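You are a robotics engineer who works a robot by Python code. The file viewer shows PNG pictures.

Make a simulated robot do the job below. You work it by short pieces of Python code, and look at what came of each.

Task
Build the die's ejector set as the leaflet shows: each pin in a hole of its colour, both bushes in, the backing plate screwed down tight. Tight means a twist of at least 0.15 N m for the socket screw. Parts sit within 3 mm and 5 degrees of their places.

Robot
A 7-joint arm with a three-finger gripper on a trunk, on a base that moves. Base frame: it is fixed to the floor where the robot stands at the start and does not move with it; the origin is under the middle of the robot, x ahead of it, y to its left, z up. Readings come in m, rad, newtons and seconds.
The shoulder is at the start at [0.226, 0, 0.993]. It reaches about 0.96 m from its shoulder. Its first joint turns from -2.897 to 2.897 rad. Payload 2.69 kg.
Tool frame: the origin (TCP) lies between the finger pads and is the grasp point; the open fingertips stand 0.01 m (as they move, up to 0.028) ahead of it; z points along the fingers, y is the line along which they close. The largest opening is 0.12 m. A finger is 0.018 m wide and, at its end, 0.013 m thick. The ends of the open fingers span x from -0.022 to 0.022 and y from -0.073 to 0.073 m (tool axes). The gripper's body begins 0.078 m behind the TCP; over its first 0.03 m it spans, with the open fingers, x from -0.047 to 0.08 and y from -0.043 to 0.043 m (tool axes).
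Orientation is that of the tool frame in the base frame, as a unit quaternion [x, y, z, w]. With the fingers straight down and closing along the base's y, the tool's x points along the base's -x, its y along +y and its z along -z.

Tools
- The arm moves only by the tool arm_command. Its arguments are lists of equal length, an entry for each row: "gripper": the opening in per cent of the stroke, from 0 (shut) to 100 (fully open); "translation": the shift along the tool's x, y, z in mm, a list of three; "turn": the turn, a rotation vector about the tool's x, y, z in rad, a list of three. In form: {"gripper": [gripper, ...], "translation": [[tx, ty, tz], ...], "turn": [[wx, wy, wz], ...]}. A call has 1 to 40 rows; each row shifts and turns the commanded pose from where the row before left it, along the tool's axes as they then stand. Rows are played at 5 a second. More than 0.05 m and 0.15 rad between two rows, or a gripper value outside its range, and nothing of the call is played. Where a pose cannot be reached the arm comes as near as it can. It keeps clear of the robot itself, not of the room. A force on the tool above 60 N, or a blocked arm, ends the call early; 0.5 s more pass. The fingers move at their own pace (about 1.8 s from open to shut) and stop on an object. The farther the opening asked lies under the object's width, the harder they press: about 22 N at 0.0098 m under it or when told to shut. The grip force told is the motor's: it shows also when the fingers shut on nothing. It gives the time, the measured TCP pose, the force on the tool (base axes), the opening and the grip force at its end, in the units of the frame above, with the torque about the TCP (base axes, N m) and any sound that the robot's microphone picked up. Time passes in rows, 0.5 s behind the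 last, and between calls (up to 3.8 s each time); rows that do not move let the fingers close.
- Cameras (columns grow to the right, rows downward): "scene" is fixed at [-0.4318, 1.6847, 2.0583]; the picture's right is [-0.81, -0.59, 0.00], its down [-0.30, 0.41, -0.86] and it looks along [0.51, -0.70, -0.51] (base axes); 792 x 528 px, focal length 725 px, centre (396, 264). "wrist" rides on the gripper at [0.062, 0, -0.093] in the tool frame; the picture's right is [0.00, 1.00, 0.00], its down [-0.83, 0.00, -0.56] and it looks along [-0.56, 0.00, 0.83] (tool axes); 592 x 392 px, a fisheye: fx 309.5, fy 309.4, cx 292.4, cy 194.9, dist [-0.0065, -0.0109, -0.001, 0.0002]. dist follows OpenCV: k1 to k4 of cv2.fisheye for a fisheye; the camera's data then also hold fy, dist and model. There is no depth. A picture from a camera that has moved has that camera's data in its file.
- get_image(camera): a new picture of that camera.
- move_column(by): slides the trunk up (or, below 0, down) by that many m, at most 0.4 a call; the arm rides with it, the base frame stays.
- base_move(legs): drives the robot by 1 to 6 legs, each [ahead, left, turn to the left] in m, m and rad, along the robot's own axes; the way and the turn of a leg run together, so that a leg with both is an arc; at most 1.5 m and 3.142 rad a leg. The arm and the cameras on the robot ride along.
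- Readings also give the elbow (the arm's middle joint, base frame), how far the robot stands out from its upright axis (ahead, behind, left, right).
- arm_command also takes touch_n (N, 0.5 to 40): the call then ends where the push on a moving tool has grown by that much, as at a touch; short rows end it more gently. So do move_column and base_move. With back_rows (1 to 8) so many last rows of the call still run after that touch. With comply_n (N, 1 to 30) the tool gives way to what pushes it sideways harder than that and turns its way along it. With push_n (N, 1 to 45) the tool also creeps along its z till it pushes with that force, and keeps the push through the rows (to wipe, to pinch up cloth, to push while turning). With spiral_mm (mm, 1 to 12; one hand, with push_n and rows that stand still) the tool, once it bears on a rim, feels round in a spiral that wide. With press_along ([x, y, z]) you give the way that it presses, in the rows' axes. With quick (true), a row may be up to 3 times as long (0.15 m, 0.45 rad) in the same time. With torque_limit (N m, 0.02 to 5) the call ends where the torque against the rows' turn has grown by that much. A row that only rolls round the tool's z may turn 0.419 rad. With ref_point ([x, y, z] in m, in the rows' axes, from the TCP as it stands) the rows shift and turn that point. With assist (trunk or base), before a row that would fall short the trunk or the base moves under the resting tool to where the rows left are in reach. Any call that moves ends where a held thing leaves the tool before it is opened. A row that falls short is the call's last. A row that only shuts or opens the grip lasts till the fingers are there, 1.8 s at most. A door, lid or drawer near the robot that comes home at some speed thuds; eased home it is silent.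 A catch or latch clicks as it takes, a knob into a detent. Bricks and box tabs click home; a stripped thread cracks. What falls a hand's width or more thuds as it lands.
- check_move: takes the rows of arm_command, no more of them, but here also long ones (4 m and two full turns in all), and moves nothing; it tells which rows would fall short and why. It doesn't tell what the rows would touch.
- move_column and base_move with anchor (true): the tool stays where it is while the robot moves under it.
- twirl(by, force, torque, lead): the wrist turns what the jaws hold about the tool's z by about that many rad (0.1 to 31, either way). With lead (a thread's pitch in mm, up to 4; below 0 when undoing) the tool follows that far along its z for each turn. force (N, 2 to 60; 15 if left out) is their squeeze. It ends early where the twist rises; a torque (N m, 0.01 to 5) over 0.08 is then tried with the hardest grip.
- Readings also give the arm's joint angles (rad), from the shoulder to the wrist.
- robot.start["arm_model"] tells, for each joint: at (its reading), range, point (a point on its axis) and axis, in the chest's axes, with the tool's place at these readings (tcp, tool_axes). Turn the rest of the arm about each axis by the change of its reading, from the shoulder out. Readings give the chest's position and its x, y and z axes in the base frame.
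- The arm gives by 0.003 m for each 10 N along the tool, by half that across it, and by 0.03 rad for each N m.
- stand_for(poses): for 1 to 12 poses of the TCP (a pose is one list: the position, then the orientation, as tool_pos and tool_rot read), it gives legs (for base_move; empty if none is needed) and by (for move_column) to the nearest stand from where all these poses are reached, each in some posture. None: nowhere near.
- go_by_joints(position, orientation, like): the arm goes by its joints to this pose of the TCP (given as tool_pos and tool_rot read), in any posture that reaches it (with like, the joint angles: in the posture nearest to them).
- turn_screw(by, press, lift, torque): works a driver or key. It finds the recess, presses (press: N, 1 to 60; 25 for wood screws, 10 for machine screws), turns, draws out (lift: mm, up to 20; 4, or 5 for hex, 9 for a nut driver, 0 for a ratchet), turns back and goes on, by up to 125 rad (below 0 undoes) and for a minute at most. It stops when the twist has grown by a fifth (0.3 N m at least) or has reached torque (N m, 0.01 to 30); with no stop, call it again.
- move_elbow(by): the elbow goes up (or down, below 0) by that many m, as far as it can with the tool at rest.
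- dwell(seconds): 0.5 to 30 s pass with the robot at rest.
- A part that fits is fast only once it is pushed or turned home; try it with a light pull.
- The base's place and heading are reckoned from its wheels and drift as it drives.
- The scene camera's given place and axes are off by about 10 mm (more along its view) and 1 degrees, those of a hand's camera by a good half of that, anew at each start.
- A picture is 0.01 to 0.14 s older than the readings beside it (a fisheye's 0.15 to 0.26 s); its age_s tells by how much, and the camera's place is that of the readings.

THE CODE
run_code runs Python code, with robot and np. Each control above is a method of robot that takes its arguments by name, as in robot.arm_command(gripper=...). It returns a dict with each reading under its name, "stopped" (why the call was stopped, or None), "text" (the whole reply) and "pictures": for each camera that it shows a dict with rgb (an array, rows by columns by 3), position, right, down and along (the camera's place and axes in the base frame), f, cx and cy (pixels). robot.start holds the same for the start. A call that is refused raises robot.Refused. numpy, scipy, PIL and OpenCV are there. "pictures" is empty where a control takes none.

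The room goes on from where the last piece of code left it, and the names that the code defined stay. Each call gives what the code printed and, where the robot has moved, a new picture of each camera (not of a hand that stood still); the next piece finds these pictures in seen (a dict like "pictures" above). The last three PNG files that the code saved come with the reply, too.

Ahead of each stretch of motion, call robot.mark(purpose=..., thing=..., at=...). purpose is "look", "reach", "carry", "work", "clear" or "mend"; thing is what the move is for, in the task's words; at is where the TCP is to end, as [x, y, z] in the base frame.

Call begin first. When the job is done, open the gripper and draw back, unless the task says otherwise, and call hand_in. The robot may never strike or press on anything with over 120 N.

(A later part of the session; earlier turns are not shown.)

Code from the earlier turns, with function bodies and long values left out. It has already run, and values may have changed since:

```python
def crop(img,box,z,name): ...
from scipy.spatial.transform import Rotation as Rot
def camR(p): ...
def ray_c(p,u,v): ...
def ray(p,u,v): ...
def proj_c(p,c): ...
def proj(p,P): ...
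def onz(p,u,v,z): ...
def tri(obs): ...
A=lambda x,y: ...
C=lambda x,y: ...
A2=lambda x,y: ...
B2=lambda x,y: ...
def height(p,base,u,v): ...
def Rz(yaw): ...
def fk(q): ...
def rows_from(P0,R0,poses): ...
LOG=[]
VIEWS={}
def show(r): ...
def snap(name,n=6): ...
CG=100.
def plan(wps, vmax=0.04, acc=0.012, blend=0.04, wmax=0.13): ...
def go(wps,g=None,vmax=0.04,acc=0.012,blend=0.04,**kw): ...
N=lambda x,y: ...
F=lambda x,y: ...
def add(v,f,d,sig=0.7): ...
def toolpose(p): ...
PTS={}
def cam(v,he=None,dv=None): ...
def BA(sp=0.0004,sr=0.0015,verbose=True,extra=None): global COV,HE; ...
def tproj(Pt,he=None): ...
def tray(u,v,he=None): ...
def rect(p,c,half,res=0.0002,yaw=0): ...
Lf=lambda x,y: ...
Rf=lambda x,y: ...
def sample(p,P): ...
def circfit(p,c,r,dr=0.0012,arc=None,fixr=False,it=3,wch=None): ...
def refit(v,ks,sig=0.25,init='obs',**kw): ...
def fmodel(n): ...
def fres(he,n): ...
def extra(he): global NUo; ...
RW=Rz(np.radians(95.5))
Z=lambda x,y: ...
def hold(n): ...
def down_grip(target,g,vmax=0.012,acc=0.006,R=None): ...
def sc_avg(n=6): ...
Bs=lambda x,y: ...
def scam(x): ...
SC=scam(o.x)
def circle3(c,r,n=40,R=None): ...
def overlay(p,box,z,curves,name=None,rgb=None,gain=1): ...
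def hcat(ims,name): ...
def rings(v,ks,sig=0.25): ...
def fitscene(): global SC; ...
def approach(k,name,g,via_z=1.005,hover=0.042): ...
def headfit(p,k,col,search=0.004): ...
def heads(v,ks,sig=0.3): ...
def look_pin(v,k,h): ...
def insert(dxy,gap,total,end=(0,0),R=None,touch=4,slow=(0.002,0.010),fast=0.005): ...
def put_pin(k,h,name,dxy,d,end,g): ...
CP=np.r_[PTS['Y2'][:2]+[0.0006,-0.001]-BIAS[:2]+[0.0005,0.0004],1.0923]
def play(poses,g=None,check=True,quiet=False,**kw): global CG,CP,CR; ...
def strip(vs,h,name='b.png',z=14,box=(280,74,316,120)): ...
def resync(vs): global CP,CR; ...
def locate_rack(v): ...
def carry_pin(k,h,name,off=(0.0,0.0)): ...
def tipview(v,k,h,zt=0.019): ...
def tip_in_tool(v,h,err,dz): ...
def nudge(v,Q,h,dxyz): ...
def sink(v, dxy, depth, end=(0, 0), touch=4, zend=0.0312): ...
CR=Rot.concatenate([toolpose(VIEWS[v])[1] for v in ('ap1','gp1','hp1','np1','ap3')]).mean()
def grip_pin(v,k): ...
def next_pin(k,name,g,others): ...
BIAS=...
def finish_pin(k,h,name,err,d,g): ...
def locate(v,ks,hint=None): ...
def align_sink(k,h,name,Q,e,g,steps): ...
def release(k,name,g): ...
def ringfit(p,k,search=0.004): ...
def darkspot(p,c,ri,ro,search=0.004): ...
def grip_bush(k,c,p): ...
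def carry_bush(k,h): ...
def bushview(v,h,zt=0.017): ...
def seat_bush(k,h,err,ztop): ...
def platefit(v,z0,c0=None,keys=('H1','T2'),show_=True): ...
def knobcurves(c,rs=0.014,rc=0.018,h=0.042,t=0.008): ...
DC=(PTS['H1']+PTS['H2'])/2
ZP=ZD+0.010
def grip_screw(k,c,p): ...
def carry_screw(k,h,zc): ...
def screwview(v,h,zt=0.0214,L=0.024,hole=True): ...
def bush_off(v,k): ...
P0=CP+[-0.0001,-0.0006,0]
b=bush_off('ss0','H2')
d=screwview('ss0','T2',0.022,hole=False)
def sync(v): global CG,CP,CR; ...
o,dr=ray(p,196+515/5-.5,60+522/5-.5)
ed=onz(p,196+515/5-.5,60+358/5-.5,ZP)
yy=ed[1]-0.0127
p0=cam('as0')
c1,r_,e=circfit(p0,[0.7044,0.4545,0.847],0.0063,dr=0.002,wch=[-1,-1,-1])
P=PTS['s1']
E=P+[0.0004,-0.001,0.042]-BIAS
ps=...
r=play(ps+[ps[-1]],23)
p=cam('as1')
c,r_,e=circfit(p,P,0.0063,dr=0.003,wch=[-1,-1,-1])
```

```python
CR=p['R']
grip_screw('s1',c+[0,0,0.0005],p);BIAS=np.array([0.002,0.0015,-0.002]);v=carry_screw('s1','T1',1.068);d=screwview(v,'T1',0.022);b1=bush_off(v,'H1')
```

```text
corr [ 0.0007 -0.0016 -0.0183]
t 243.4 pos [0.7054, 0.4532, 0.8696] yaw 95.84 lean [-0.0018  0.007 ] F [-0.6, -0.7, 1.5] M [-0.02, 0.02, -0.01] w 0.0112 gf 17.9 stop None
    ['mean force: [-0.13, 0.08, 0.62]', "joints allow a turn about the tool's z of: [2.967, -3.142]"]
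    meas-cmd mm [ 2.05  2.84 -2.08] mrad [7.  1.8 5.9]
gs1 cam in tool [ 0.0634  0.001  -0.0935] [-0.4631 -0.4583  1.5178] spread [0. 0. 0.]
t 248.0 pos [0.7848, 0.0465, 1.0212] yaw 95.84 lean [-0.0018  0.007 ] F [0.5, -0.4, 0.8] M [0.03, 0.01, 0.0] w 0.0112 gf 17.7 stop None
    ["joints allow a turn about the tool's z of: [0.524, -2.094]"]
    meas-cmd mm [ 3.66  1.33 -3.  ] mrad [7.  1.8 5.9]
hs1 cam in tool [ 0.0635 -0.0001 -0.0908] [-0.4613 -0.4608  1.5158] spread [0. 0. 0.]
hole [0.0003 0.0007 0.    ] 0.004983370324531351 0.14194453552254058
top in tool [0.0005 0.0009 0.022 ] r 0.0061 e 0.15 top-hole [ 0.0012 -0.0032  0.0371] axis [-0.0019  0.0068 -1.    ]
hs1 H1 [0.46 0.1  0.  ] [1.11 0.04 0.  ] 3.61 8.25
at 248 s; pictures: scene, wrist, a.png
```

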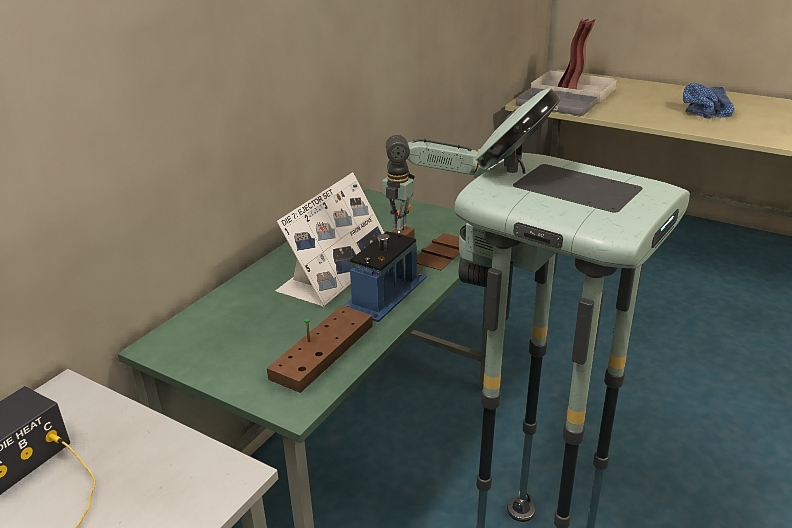

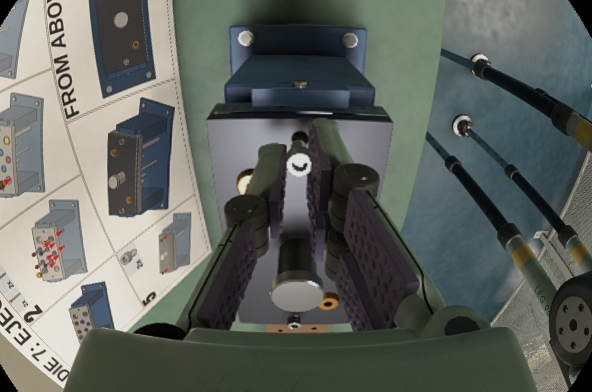

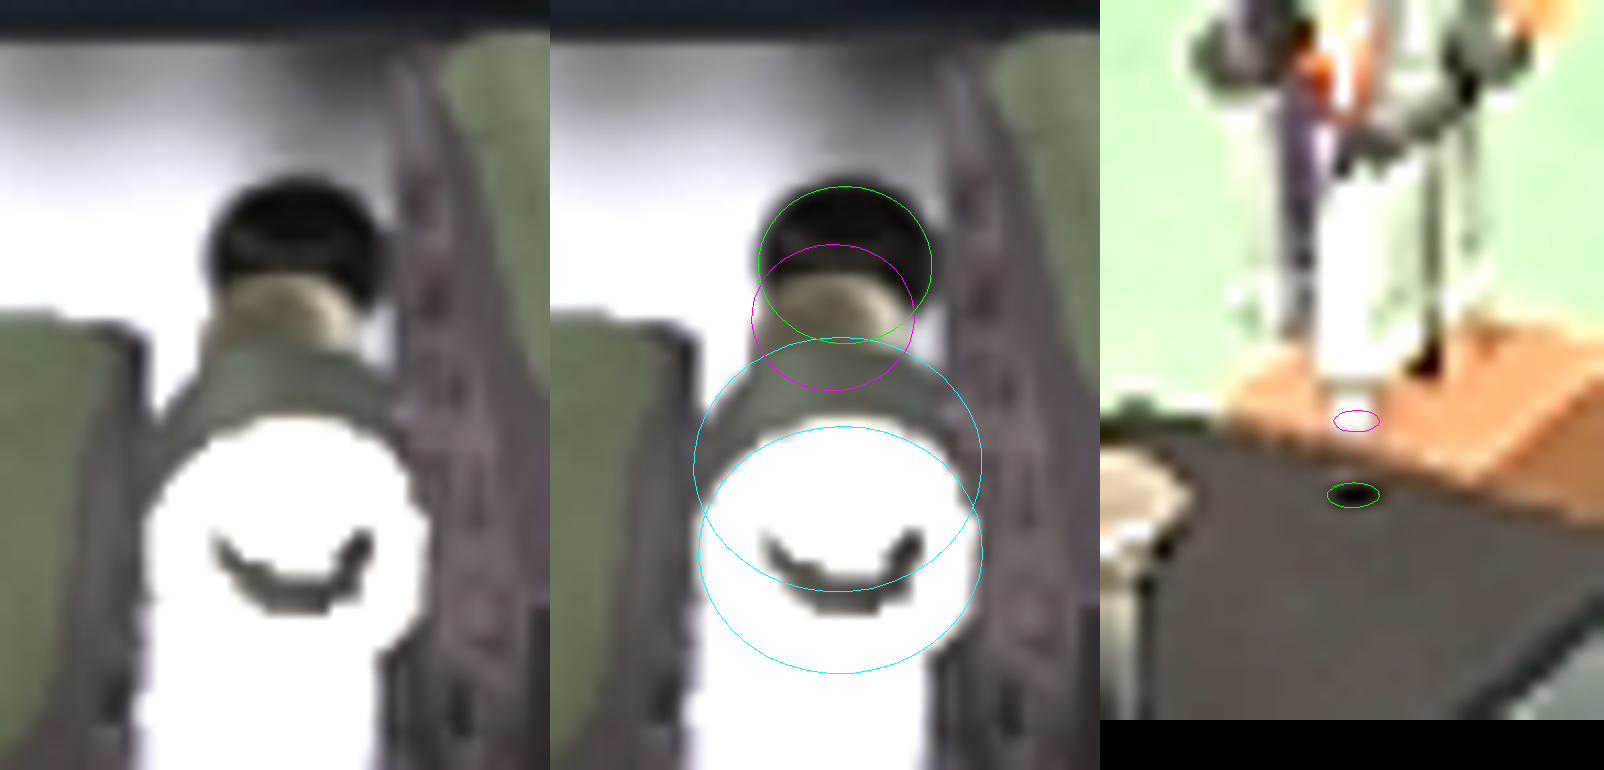

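```python
CR=Rot.from_rotvec([0.005,0.001,0])*CR
dd=np.array([-0.0009,0.0015,-0.009])
r=play([(CP+dd*[0.5,0.5,0.3],RW),(CP+dd*[1,1,0.7],RW),(CP+dd,RW),(CP+dd,RW)]);snap('ns1',10)
p=cam('ns1');Hn,r_,e=circfit(p,PTS['qT1']+[0.0003,0.0005,0],0.0049,dr=0.002,arc=(95,265),fixr=True,wch=[1,1,1]);print(Hn-PTS['qT1'],e)
top=p['T']+p['R'].apply([0.0001,0.0009,0.0227]);print(top-Hn)
overlay(p,(273,115,323,185),11,[(circle3(Hn,0.0049),'lime')],'a.png',gain=2)
```

```text
t 248.9 pos [0.784, 0.0469, 1.0109] yaw 95.84 lean [0.0028 0.0001] F [0.7, 0.4, 0.0] M [0.01, -0.07, -0.01] w 0.0112 gf 17.4 stop None
    ["joints allow a turn about the tool's z of: [0.698, -2.094]"]
    meas-cmd mm [ 3.76  0.23 -4.3 ] mrad [ 0.1 -2.8  5.9]
ns1 cam in tool [ 0.0623  0.0012 -0.0937] [-0.4591 -0.4614  1.5175] spread [0. 0. 0.]
[-0.0001 -0.0005  0.    ] 0.08598465950484385
[ 0.0004 -0.0009  0.0275]
at 249 s; pictures: scene, wrist, a.png
```

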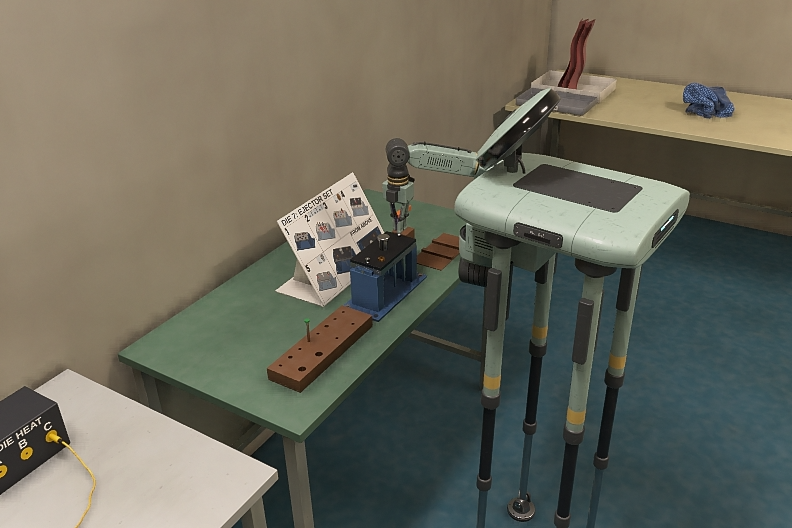

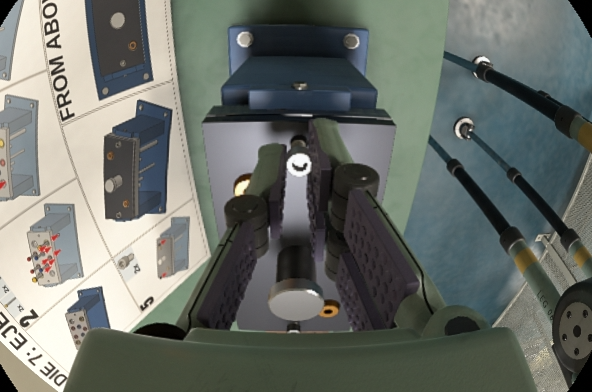

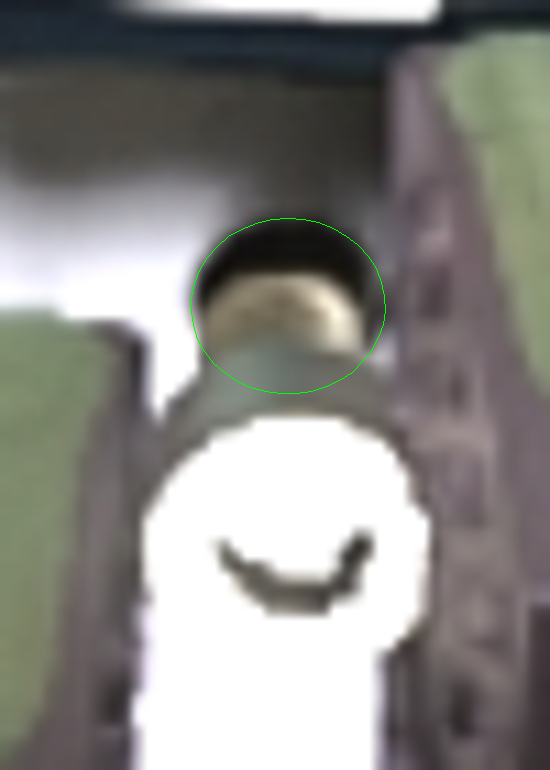

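```python
BIAS=np.array([0.003,0.001,-0.0035]);P0=CP+[-0.0003,0.0004,0]
r=play([(P0-[0,0,z],CR) for z in np.arange(0.001,0.0185,0.0015)],touch_n=4)
snap('ss1',8);d=screwview('ss1','T1',0.0225,hole=False)
```

```text
t 251.8 pos [0.784, 0.0479, 0.9975] yaw 95.84 lean [ 0.0043 -0.0012] F [-0.4, -0.6, -0.7] M [-0.01, -0.01, 0.01] w 0.0112 gf 17.2 stop stopped in row 12: the force on the tool changed by as much as was asked; the commanded pose now lies on the row's line, as far along as the tool got
    ["joints allow a turn about the tool's z of: [0.873, -2.094]", "stopped in row 12: the force on the tool changed by as much as was asked; the commanded pose now lies on the row's line, as far along as the tool got"]
    meas-cmd mm [4.06 0.83 0.  ] mrad [-1.2 -4.3  5.9]
ss1 cam in tool [ 0.0621  0.0003 -0.093 ] [-0.461  -0.4617  1.5168] spread [0. 0. 0.]
top in tool [0.0006 0.0008 0.0225] r 0.0060 e 0.13 top-hole [ 0.0008 -0.0006  0.014 ] axis [ 0.0044 -0.0013 -1.    ]
at 252 s; pictures: scene, wrist, a.png
```

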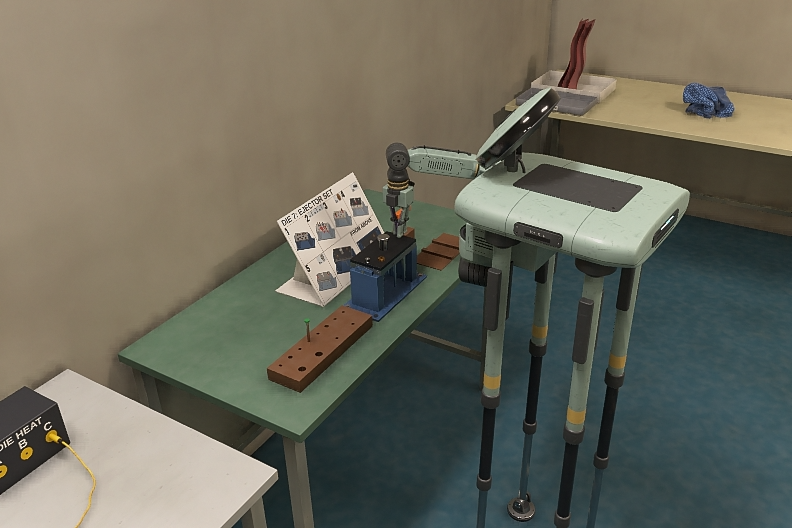

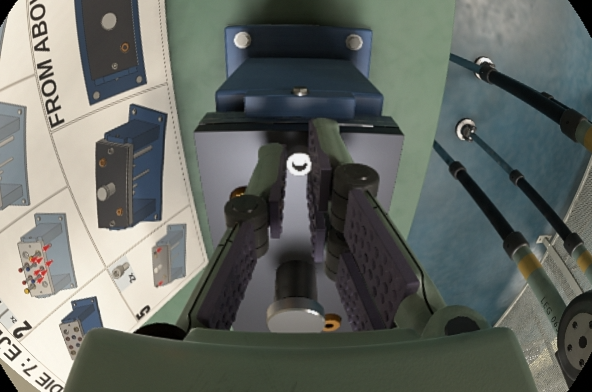

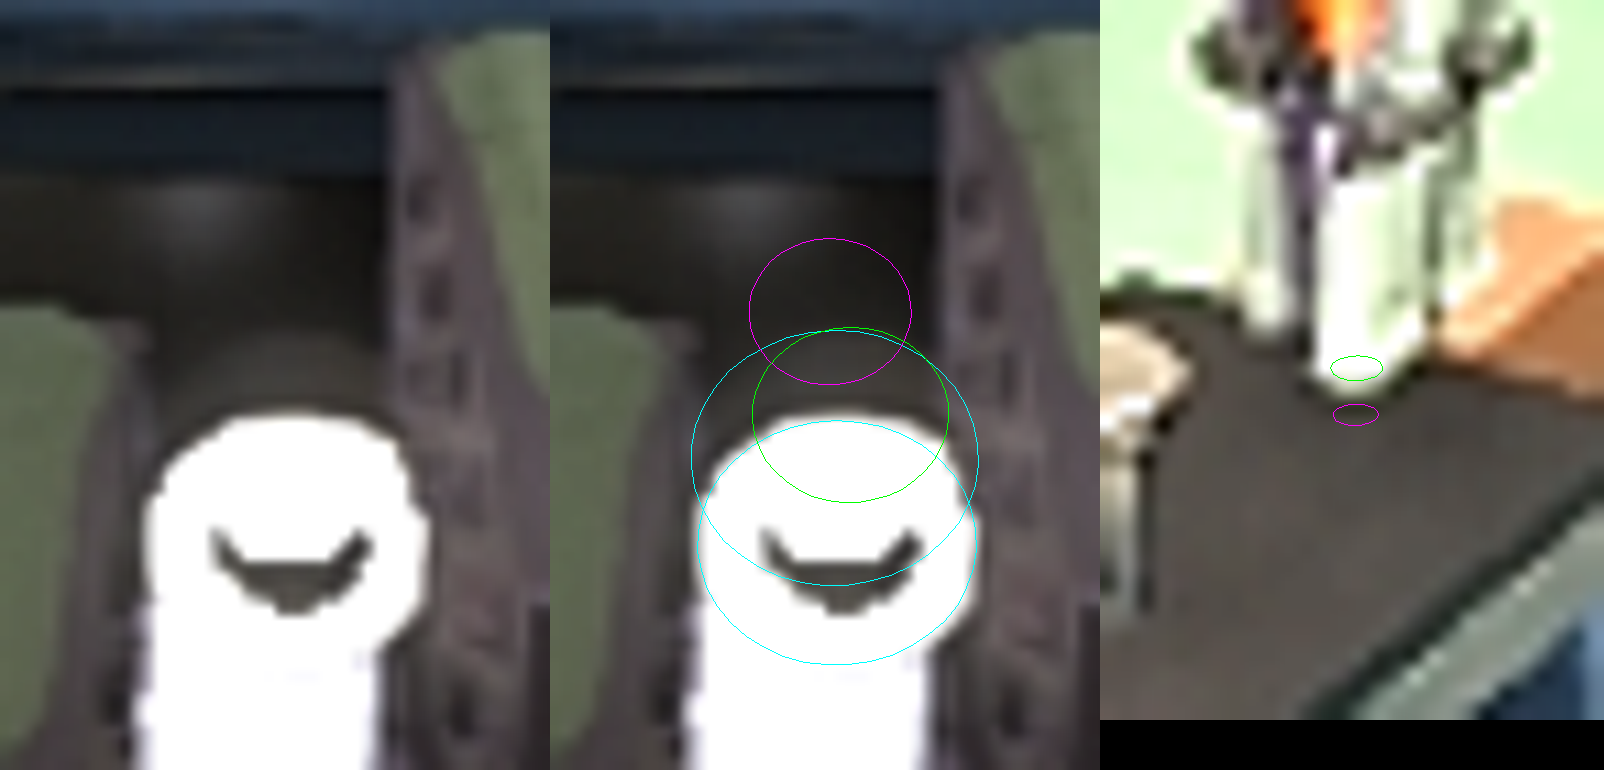

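```python
robot.mark(purpose='work',thing='socket screw',at=list(PTS['qT1']+[0,0,0.034]))
r=robot.twirl(by=12.0,force=16,lead=1.25);LOG.append(r);print(r['text'])
snap('tw1',8);crop(VIEWS['tw1']['rgb'],(196,60,396,240),5,'a.png')
# the key, from earlier pictures
hcat([overlay(cam('apl'),(0,70,150,270),4,[],gain=1.1),overlay(cam('v0'),(255,230,340,330),7,[]),overlay(cam('v1'),(55,100,150,195),5,[])],'b.png')
```

```text
t: 290.3
tool_pos: [0.7835, 0.0458, 0.9954]
tool_rot: [-0.557, 0.831, -0.005, -0.004]
contact_force: [-0.7, 0.3, 0.7]
mean force: [-0.2, -0.57, 0.21]
moment: [-0.02, 0.02, -0.02]
width: 0.0179
grip_force: 0.0
joint angles: [1.278, 1.616, -1.061, 2.033, 1.85, -2.009, -0.349]
elbow: [0.5414, -0.165, 1.0708]
trunk travel left (down, up): [-0.613, 0.0]
robot x, y, heading: [0.179, 0.164, 0.003]
stands out: [0.654, 0.306, 0.306, 0.405]
chest position: [0.3064, 0.1663, 1.0381]
chest axes: [[1.0, 0.0038, 0.0], [-0.0038, 1.0, 0.0], [0.0, 0.0, 1.0]]
fingers rolled: 12.008
strokes: 8
tw1 cam in tool [ 0.0628  0.0018 -0.0929] [-0.4646 -0.464   1.5167] spread [0. 0. 0.]
at 290 s; pictures: scene, wrist, a.png, b.png
```

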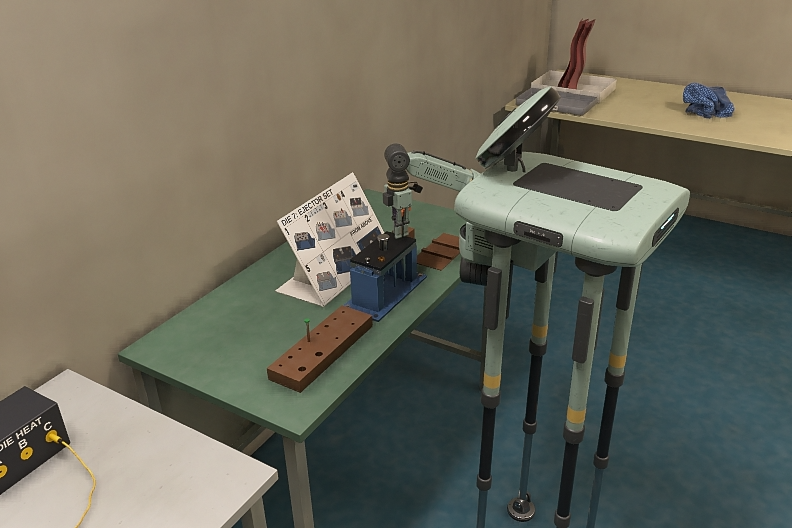

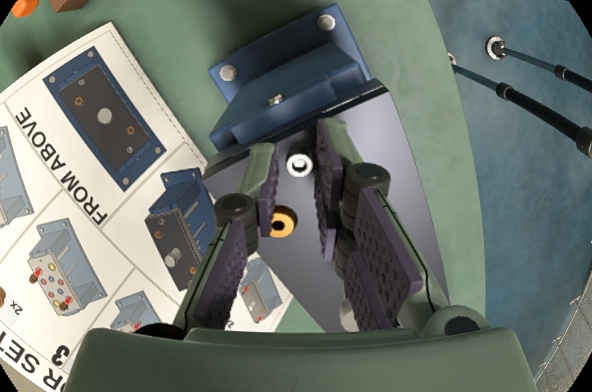

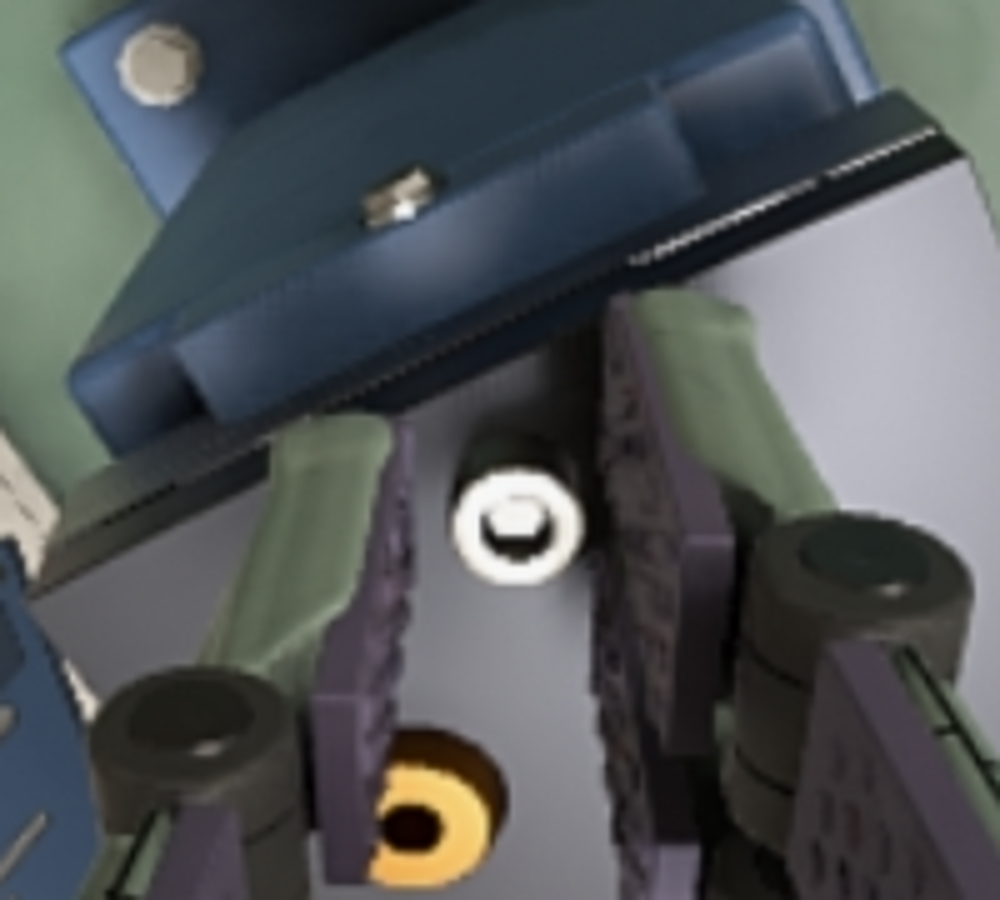

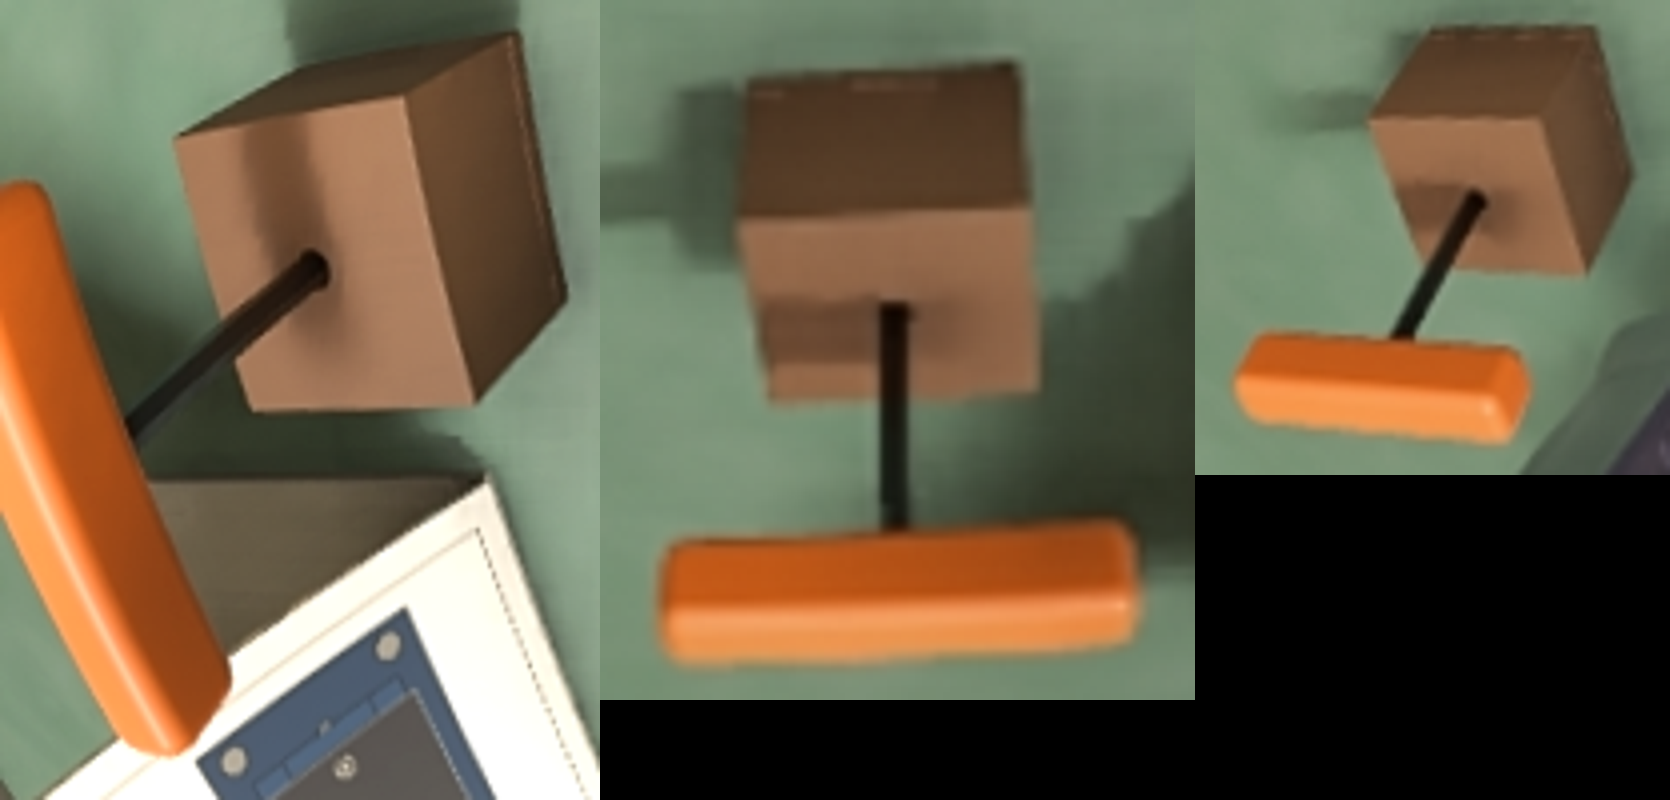

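```python
Ka=lambda x,y:(x/4-.5,70+y/4-.5);K0=lambda x,y:(255+(x-600)/7-.5,230+y/7-.5);K1=lambda x,y:(55+(x-1195)/5-.5,100+y/5-.5)
KB={}
for n,a,b,c in [('f1',(175,138),(768,402),(1428,268)),('n1',(406,97),(738,220),(1370,119)),('n2',(474,404),(1031,206),(1540,119)),('f2',(252,410),(1039,388),(1588,272)),('hole',(316,268),(896,313),(1477,201)),('hc',(178,745),(1128,606),(1490,408))]:
    X,e=tri([(cam('apl'),*Ka(*a)),(cam('v0'),*K0(*b)),(cam('v1'),*K1(*c))]);KB[n]=X;print(n,X,np.round(e,1).tolist())
def boxc(c,dx,dy,dz,yaw):
    R=Rot.from_euler('z',yaw);o=[]
    for z in (0,-dz): o.append((c+R.apply([[dx/2,dy/2,z],[dx/2,-dy/2,z],[-dx/2,-dy/2,z],[-dx/2,dy/2,z],[dx/2,dy/2,z]]),'cyan'))
    return o
KT=np.r_[KB['hole'][:2],KB['hc'][2]+0.001];cur=boxc(KT,0.018,0.090,0.018,np.radians(5.4))+[([KB['hole'],KT],'lime')]
hcat([overlay(cam('apl'),(0,70,150,270),4,cur),overlay(cam('v0'),(255,230,340,330),7,cur),overlay(cam('v1'),(55,100,150,195),5,cur)],'b.png')
print('leaflet corner',tri([(cam('apl'),*Ka(488,478)),(cam('v0'),*N(858,634))]), 'top corner',tri([(SC,*A(490,60)),(cam('v1'),*F(1120,125))]))
```

```text
f1 [ 0.9702 -0.2039  0.8399] [[-0.4, -0.8], [0.8, -0.3], [-0.4, 0.1]]
n1 [ 0.9097 -0.2091  0.8405] [[-0.9, -0.4], [0.6, -0.3], [-0.3, -0.1]]
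n2 [ 0.9037 -0.15    0.8416] [[0.1, -0.5], [0.4, -0.3], [-0.3, 0.4]]
f2 [ 0.9626 -0.1445  0.8416] [[0.7, -0.7], [0.4, -0.3], [-0.3, 0.8]]
hole [ 0.9362 -0.1767  0.8421] [[-0.9, 0.0], [0.3, -0.4], [-0.2, -0.1]]
hc [ 0.9262 -0.1352  0.9236] [[-0.6, 0.6], [-0.1, -0.7], [-0.0, 0.3]]
leaflet corner (array([ 0.9303, -0.1048,  0.8038]), [array([-0.2679,  0.2496]), array([-0.0896, -0.2031])]) top corner (array([ 1.0743, -0.0843,  1.0735]), [array([ 0.5231, -1.9861]), array([ 2.9383, -3.634 ])])
at 290 s; pictures: b.png
```

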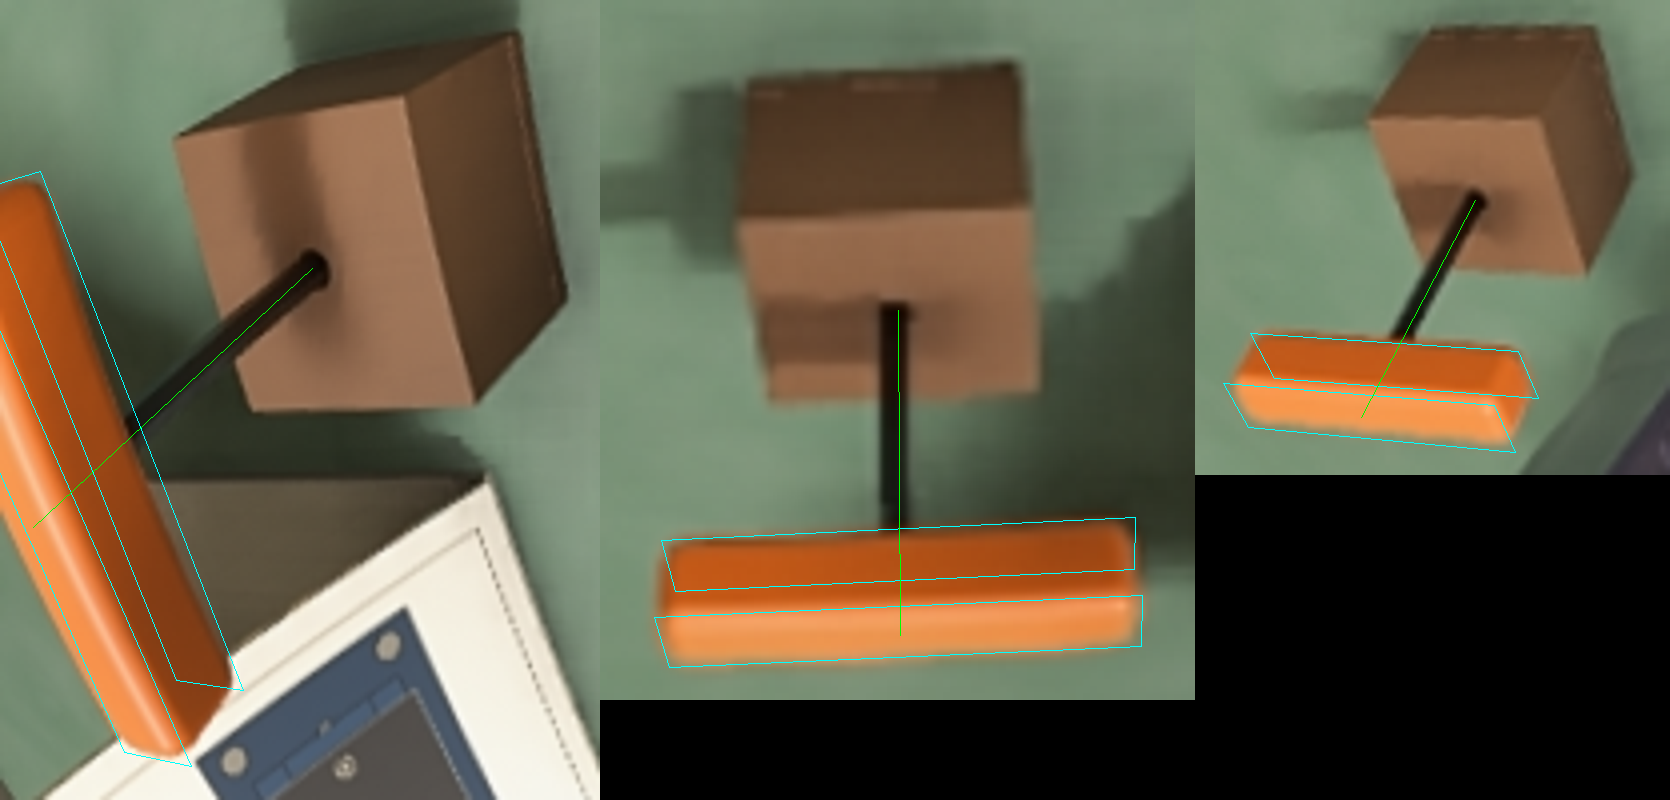

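```python
BIAS=np.array([0.0005,0.0,0.0]);sync('tw1');print(CR.apply([0,0,1]))
robot.mark(purpose='reach',thing='hex key',at=list(KT+[0,0,-0.005]))
E=KT+[0,0,0.045]-BIAS
ps=plan([(np.r_[CP[:2],1.025],Rz(np.radians(70))),(E+[0,0,0.035],RW),(E,RW)],blend=[0.015,0.03],acc=0.009)
r=play(ps+[ps[-1]],32)
print(r['joint angles'])
snap('ak',10);p=cam('ak')
cur=boxc(KT,0.018,0.090,0.018,np.radians(5.4))+[([KB[k] for k in ('f1','n1','n2','f2','f1')],'lime')]
overlay(p,(226,40,370,260),5,cur,'a.png');print(KT-p['T'],p['R'].apply([0,0,1]))
```

```text
[-0.0008 -0.0109 -0.9999]
t 293.5 pos [0.9379, -0.1773, 0.9685] yaw 95.84 lean [-0.0013 -0.0015] F [-0.3, -0.1, -0.7] M [-0.03, 0.02, -0.03] w 0.038 gf 0.2 stop None
    ["joints allow a turn about the tool's z of: [4.712, -1.222]"]
    meas-cmd mm [ 2.19 -0.55 -1.06] mrad [-1.5  1.3  5.9]
[1.127, 1.787, -1.426, 1.073, 1.695, -1.803, -1.691]
ak cam in tool [ 0.0622  0.0004 -0.0929] [-0.4629 -0.4603  1.5191] spread [0. 0. 0.]
[-0.0015  0.0008 -0.0442] [-0.0026 -0.0016 -1.    ]
at 294 s; pictures: scene, wrist, a.png
```

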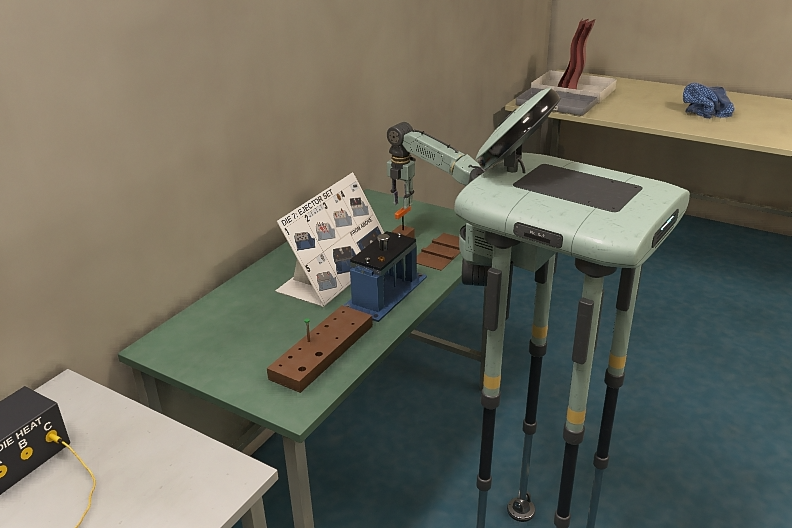

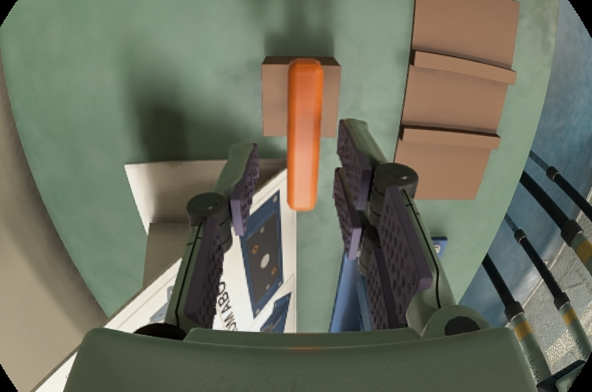

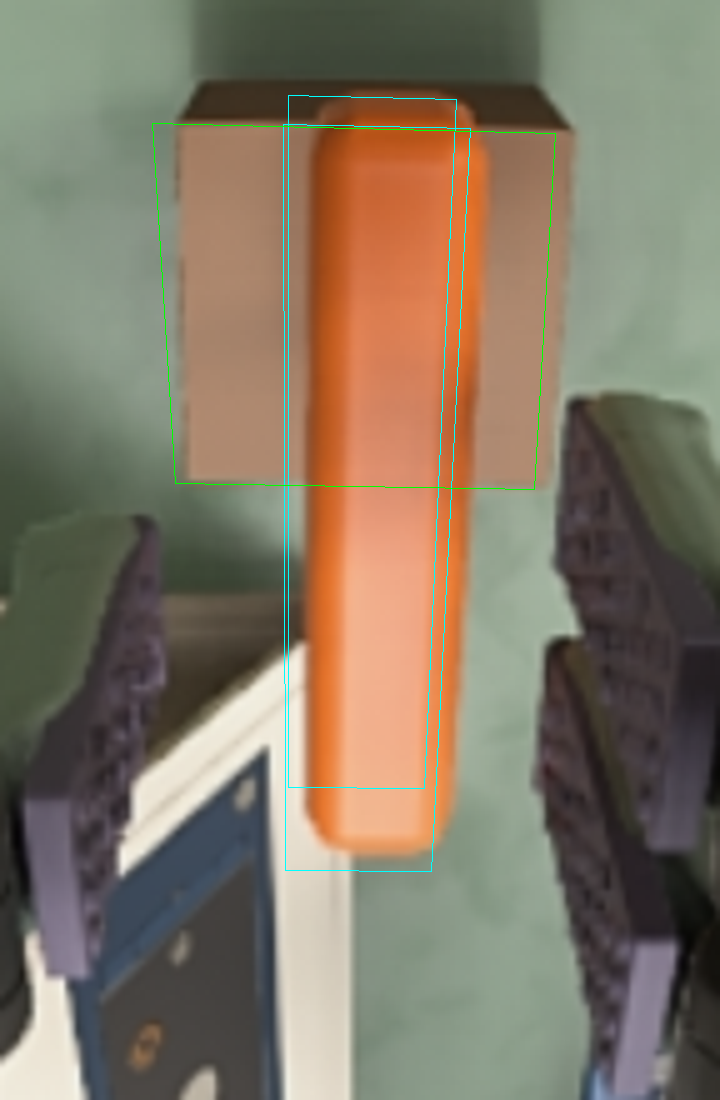

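```python
Kk=lambda x,y:(226+x/5-.5,40+y/5-.5)
cs=[Kk(180,124),Kk(573,130),Kk(550,489),Kk(189,482)]
for z in (0.838,0.841,0.844):
    X=np.array([onz(p,*u,z) for u in cs]);print(z,X.mean(0),np.linalg.norm(X-np.roll(X,1,0),axis=1))
for z in (0.921,0.9235,0.926):
    a=onz(p,*Kk(402,160),z);b=onz(p,*Kk(383,838),z);print(z,(a+b)/2,np.linalg.norm(a-b),np.degrees(np.arctan2(*(b-a)[1::-1])))
    a=onz(p,*Kk(397,91),z-0.014);b=onz(p,*Kk(381,858),z-0.0015);print('   ends',(a+b)/2,np.linalg.norm((a-b)[:2]))
    for y,x1,x2 in ((200,310,488),(500,306,472),(790,304,455)):
        a=onz(p,*Kk(x1,y),z-0.004);b=onz(p,*Kk(x2,y),z-0.004);print('   w',(a+b)/2,np.linalg.norm(a-b))
print(p['T'])
```

```text
0.838 [ 0.9335 -0.1764  0.838 ] [0.0606 0.0598 0.0612 0.0603]
0.841 [ 0.9337 -0.1773  0.841 ] [0.0598 0.0591 0.0604 0.0596]
0.844 [ 0.9338 -0.1782  0.844 ] [0.059  0.0583 0.0596 0.0588]
0.921 [ 0.9333 -0.1762  0.921 ] 0.08331799842239941 95.65572426719604
   ends [ 0.9334 -0.1765  0.9133] 0.09254168402573819
   w [ 0.9369 -0.2126  0.917 ] 0.018313322645808063
   w [ 0.9338 -0.1784  0.917 ] 0.01853496748202742
   w [ 0.9301 -0.1391  0.917 ] 0.018838697210992517
0.9235 [ 0.9335 -0.1774  0.9235] 0.08196774388343935 95.65572426719602
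   ends [ 0.9336 -0.1777  0.9158] 0.09102519307751422
   w [ 0.9371 -0.2132  0.9195] 0.018024037336520186
   w [ 0.934  -0.1795  0.9195] 0.018242180973299153
   w [ 0.9303 -0.1409  0.9195] 0.0185411128537099
0.926 [ 0.9337 -0.1785  0.926 ] 0.08061748934447921 95.65572426719595
   ends [ 0.9338 -0.1788  0.9183] 0.08950870289028336
   w [ 0.9372 -0.2137  0.922 ] 0.017734752027232303
   w [ 0.9342 -0.1806  0.922 ] 0.017949394464570993
   w [ 0.9306 -0.1426  0.922 ] 0.01824352849642729
[ 0.9377 -0.1775  0.9687]
at 294 s; pictures: none, as the robot has not moved
```

```python
KH=np.array([0.9336,-0.177,0.840]);KT=np.array([0.9336,-0.1775,0.9235]);KY=np.radians(5.5)
CR=p['R'];RK=Rz(np.radians(95.6))
d=np.array([-0.0037,-0.0005,-0.050])
ps=plan([(CP+d*[1,1,0.3],RK),(CP+d,RK)],vmax=0.016,acc=0.005,blend=0.01)
r=play(ps+[ps[-1]])
snap('bk',10);p=cam('bk')
def sq(c,a,b,yaw): return c+Rot.from_euler('z',yaw).apply([[a/2,b/2,0],[a/2,-b/2,0],[-a/2,-b/2,0],[-a/2,b/2,0],[a/2,b/2,0]])
def dense(P,n=12): return np.concatenate([np.linspace(P[i],P[i+1],n) for i in range(len(P)-1)])
overlay(p,(236,45,364,290),5,[(dense(sq(KH,.06,.06,KY)),'lime'),(dense(sq(KT,.010,.082,KY)),'cyan')],'a.png');print(KT-p['T'],p['R'].apply([0,0,1]))
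```

```text
t 295.2 pos [0.9336, -0.1766, 0.9188] yaw 95.35 lean [0.004  0.0044] F [-0.1, -0.5, -0.3] M [0.02, -0.04, -0.03] w 0.038 gf 0.0 stop None
    ["joints allow a turn about the tool's z of: [4.712, -1.222]"]
    meas-cmd mm [ 1.59  0.65 -0.76] mrad [ 4.4 -4.  -4.3]
bk cam in tool [ 0.0622  0.0006 -0.0931] [-0.4624 -0.4619  1.5177] spread [0. 0. 0.]
[ 0.0003 -0.0007  0.0044] [ 0.0036  0.0048 -1.    ]
at 295 s; pictures: scene, wrist, a.png
```

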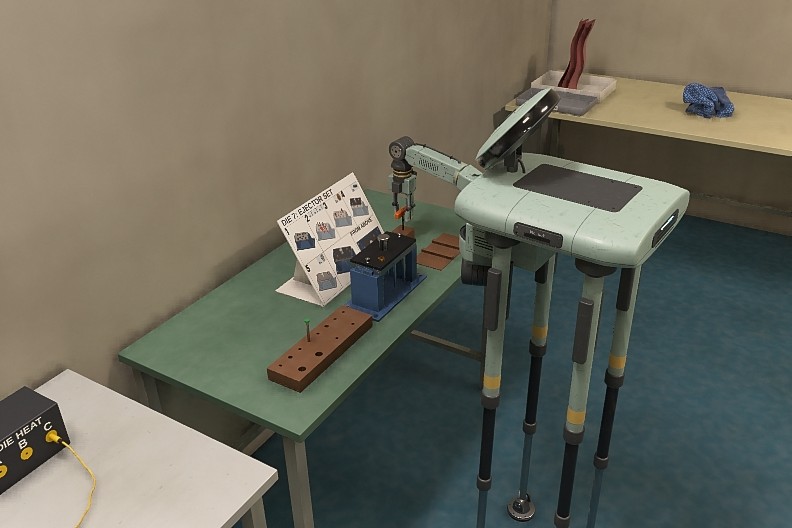

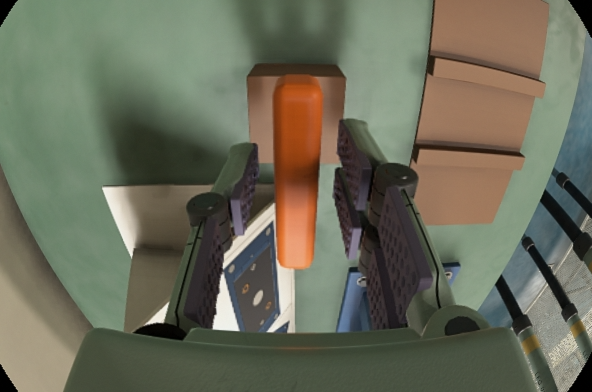

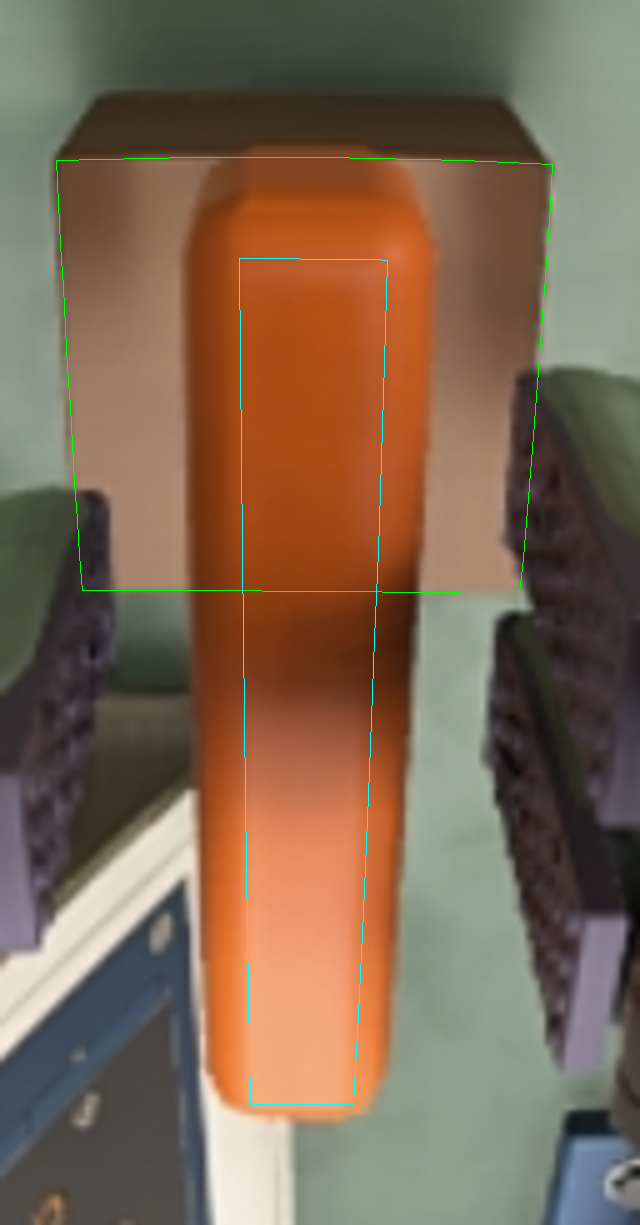

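```python
CR=Rot.concatenate([p['R'],p['R'],RK]).mean()
P1=CP+[0.0002,-0.0007,0]
r=play([(P1,RK)]*4,[32,32,0,0])
snap('gk',10);p=cam('gk')
overlay(p,(236,45,364,290),5,[(dense(sq(KH,.06,.06,KY)),'lime'),(dense(sq(KT,.010,.082,KY)),'cyan')],'a.png');print(KT-p['T'],p['R'].apply([0,0,1]))
CPK,CRK=CP.copy(),CR
T,W=rows_from(CP,CR,[(CP+[0,0,0.06],RK),(CP+[-0.06,0.08,0.19],RK),(PTS['qT1']+[0,0,0.145],RK)]);print(robot.check_move(gripper=[0]*3,translation=T,turn=W)['text'])
```

```text
t 297.0 pos [0.9342, -0.177, 0.9198] yaw 95.84 lean [-0.0028 -0.0001] F [0.1, 0.1, -0.3] M [0.01, 0.0, 0.0] w 0.0176 gf 21.3 stop None
    ['mean force: [-0.21, 0.03, -0.27]', "joints allow a turn about the tool's z of: [4.712, -1.222]"]
    meas-cmd mm [1.99 0.95 0.24] mrad [-0.1  2.8  4.2]
gk cam in tool [ 0.062  -0.0002 -0.093 ] [-0.4605 -0.4559  1.518 ] spread [0. 0. 0.]
[-0.0006 -0.0002  0.0036] [-0.0042 -0.0024 -1.    ]
every row is in reach
at 297 s; pictures: scene, wrist, a.png
```

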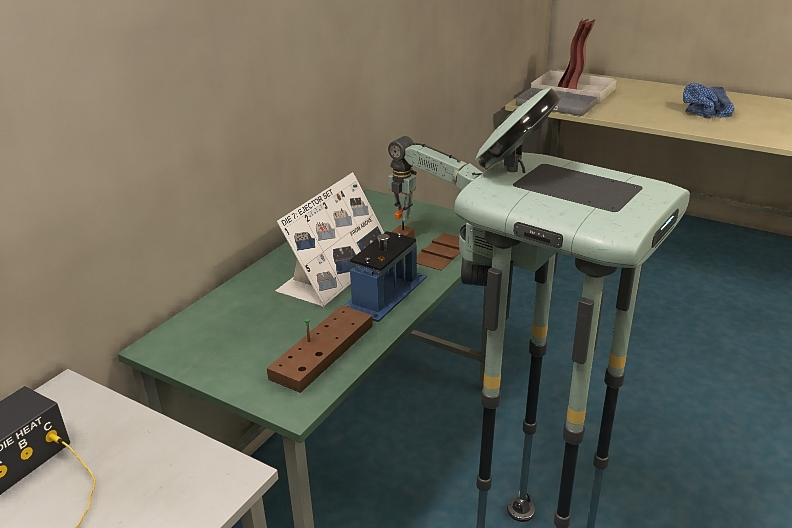

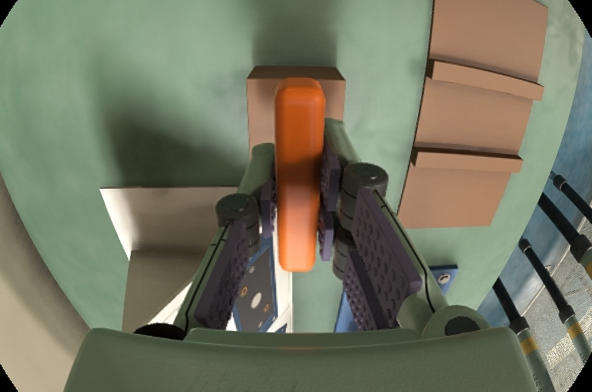

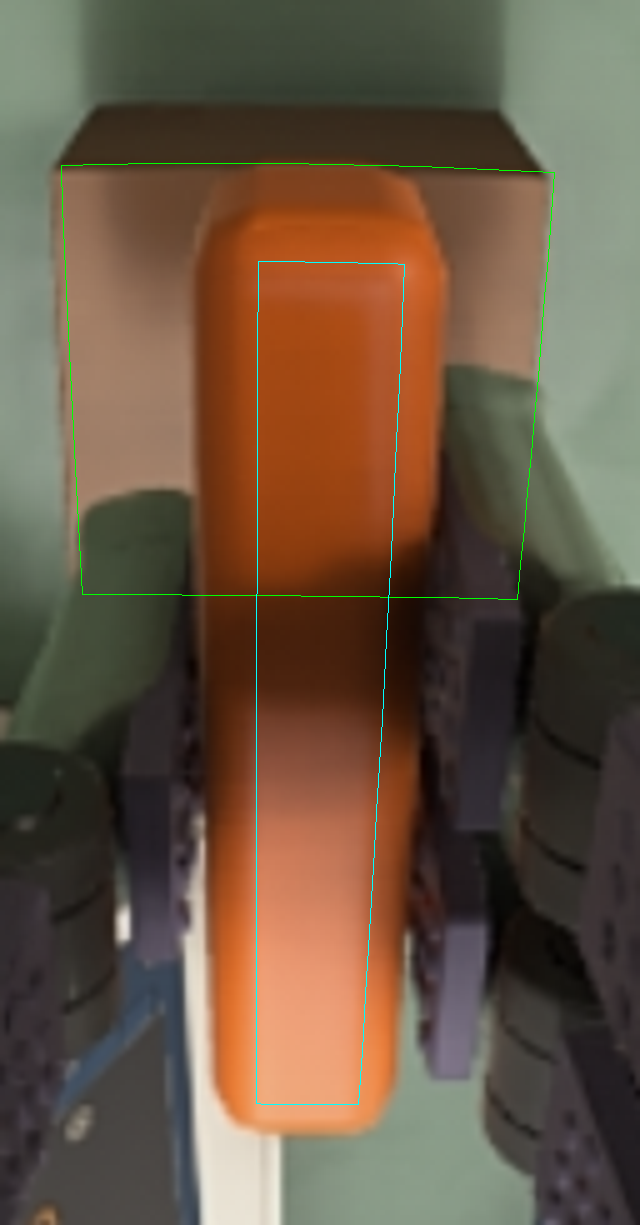

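```python
BIAS=np.array([0.0015,0.0005,-0.0005])
S1=PTS['qT1']+[0,0,0.0115];S2=PTS['qT2']+[0,0,0.0105]
robot.mark(purpose='carry',thing='hex key',at=list(S1+[0,0,0.122]))
E=np.r_[S1[:2]+[-0.0003,-0.0008],1.100]-BIAS
ps=plan([(CP+[0,0,0.075],RK),([0.82,-0.025,1.110],RK),(E+[0,0,0.008],RK),(E,RK)],blend=[0.025,0.04,0.008],acc=0.008)
r=play(ps+[ps[-1]]);print(r['joint angles'])
snap('hk1',10);p=cam('hk1')
KTIP=np.array([-0.001,-0.0005,0.1145]);DY=np.radians(5.42)
def keyview(v,S):
    p=cam(v);tip=p['T']+p['R'].apply(KTIP);top=p['T']+p['R'].apply([-0.0006,0,0.014]);print('tip-screw',tip-S,'axis',p['R'].apply([0,0,1]))
    sa=sc_avg(10);u,w=proj(SC,tip).round().astype(int);b2=(u-12,w-36,u+12,w+12)
    cur=[(dense(sq(np.r_[DC[:2],ZP],.1095,.2085,DY)),'lime')]+[(circle3(PTS[k]+[0,0,0.0152],.009),'cyan') for k in ('H1','H2')]+[(circle3(S_,.0065),'red') for S_ in (S1,S2)]
    hcat([overlay(p,(216,0,380,230),4,cur),overlay(SC,b2,19,[([top,tip],'cyan'),(circle3(S,.0065),'red')],rgb=sa,gain=2.2),overlay(SC,b2,19,[],rgb=sa,gain=2.2)],'a.png')
keyview('hk1',S1)
```

```text
t 300.3 pos [0.7813, 0.0469, 1.1006] yaw 95.84 lean [-0.0028 -0.0001] F [-1.1, 0.7, -1.7] M [-0.02, -0.03, -0.03] w 0.0176 gf 21.9 stop None
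    ["joints allow a turn about the tool's z of: [0.0, -2.094]"]
    meas-cmd mm [0.66 0.53 0.1 ] mrad [-0.1  2.8  4.2]
[1.361, 2.0, -1.063, 1.829, 2.147, -1.902, -0.99]
hk1 cam in tool [ 0.0612 -0.001  -0.0915] [-0.4624 -0.4574  1.5169] spread [0. 0. 0.]
tip-screw [-0.0009  0.0003  0.0128] axis [-0.0043 -0.0013 -1.    ]
at 300 s; pictures: scene, wrist, a.png
```

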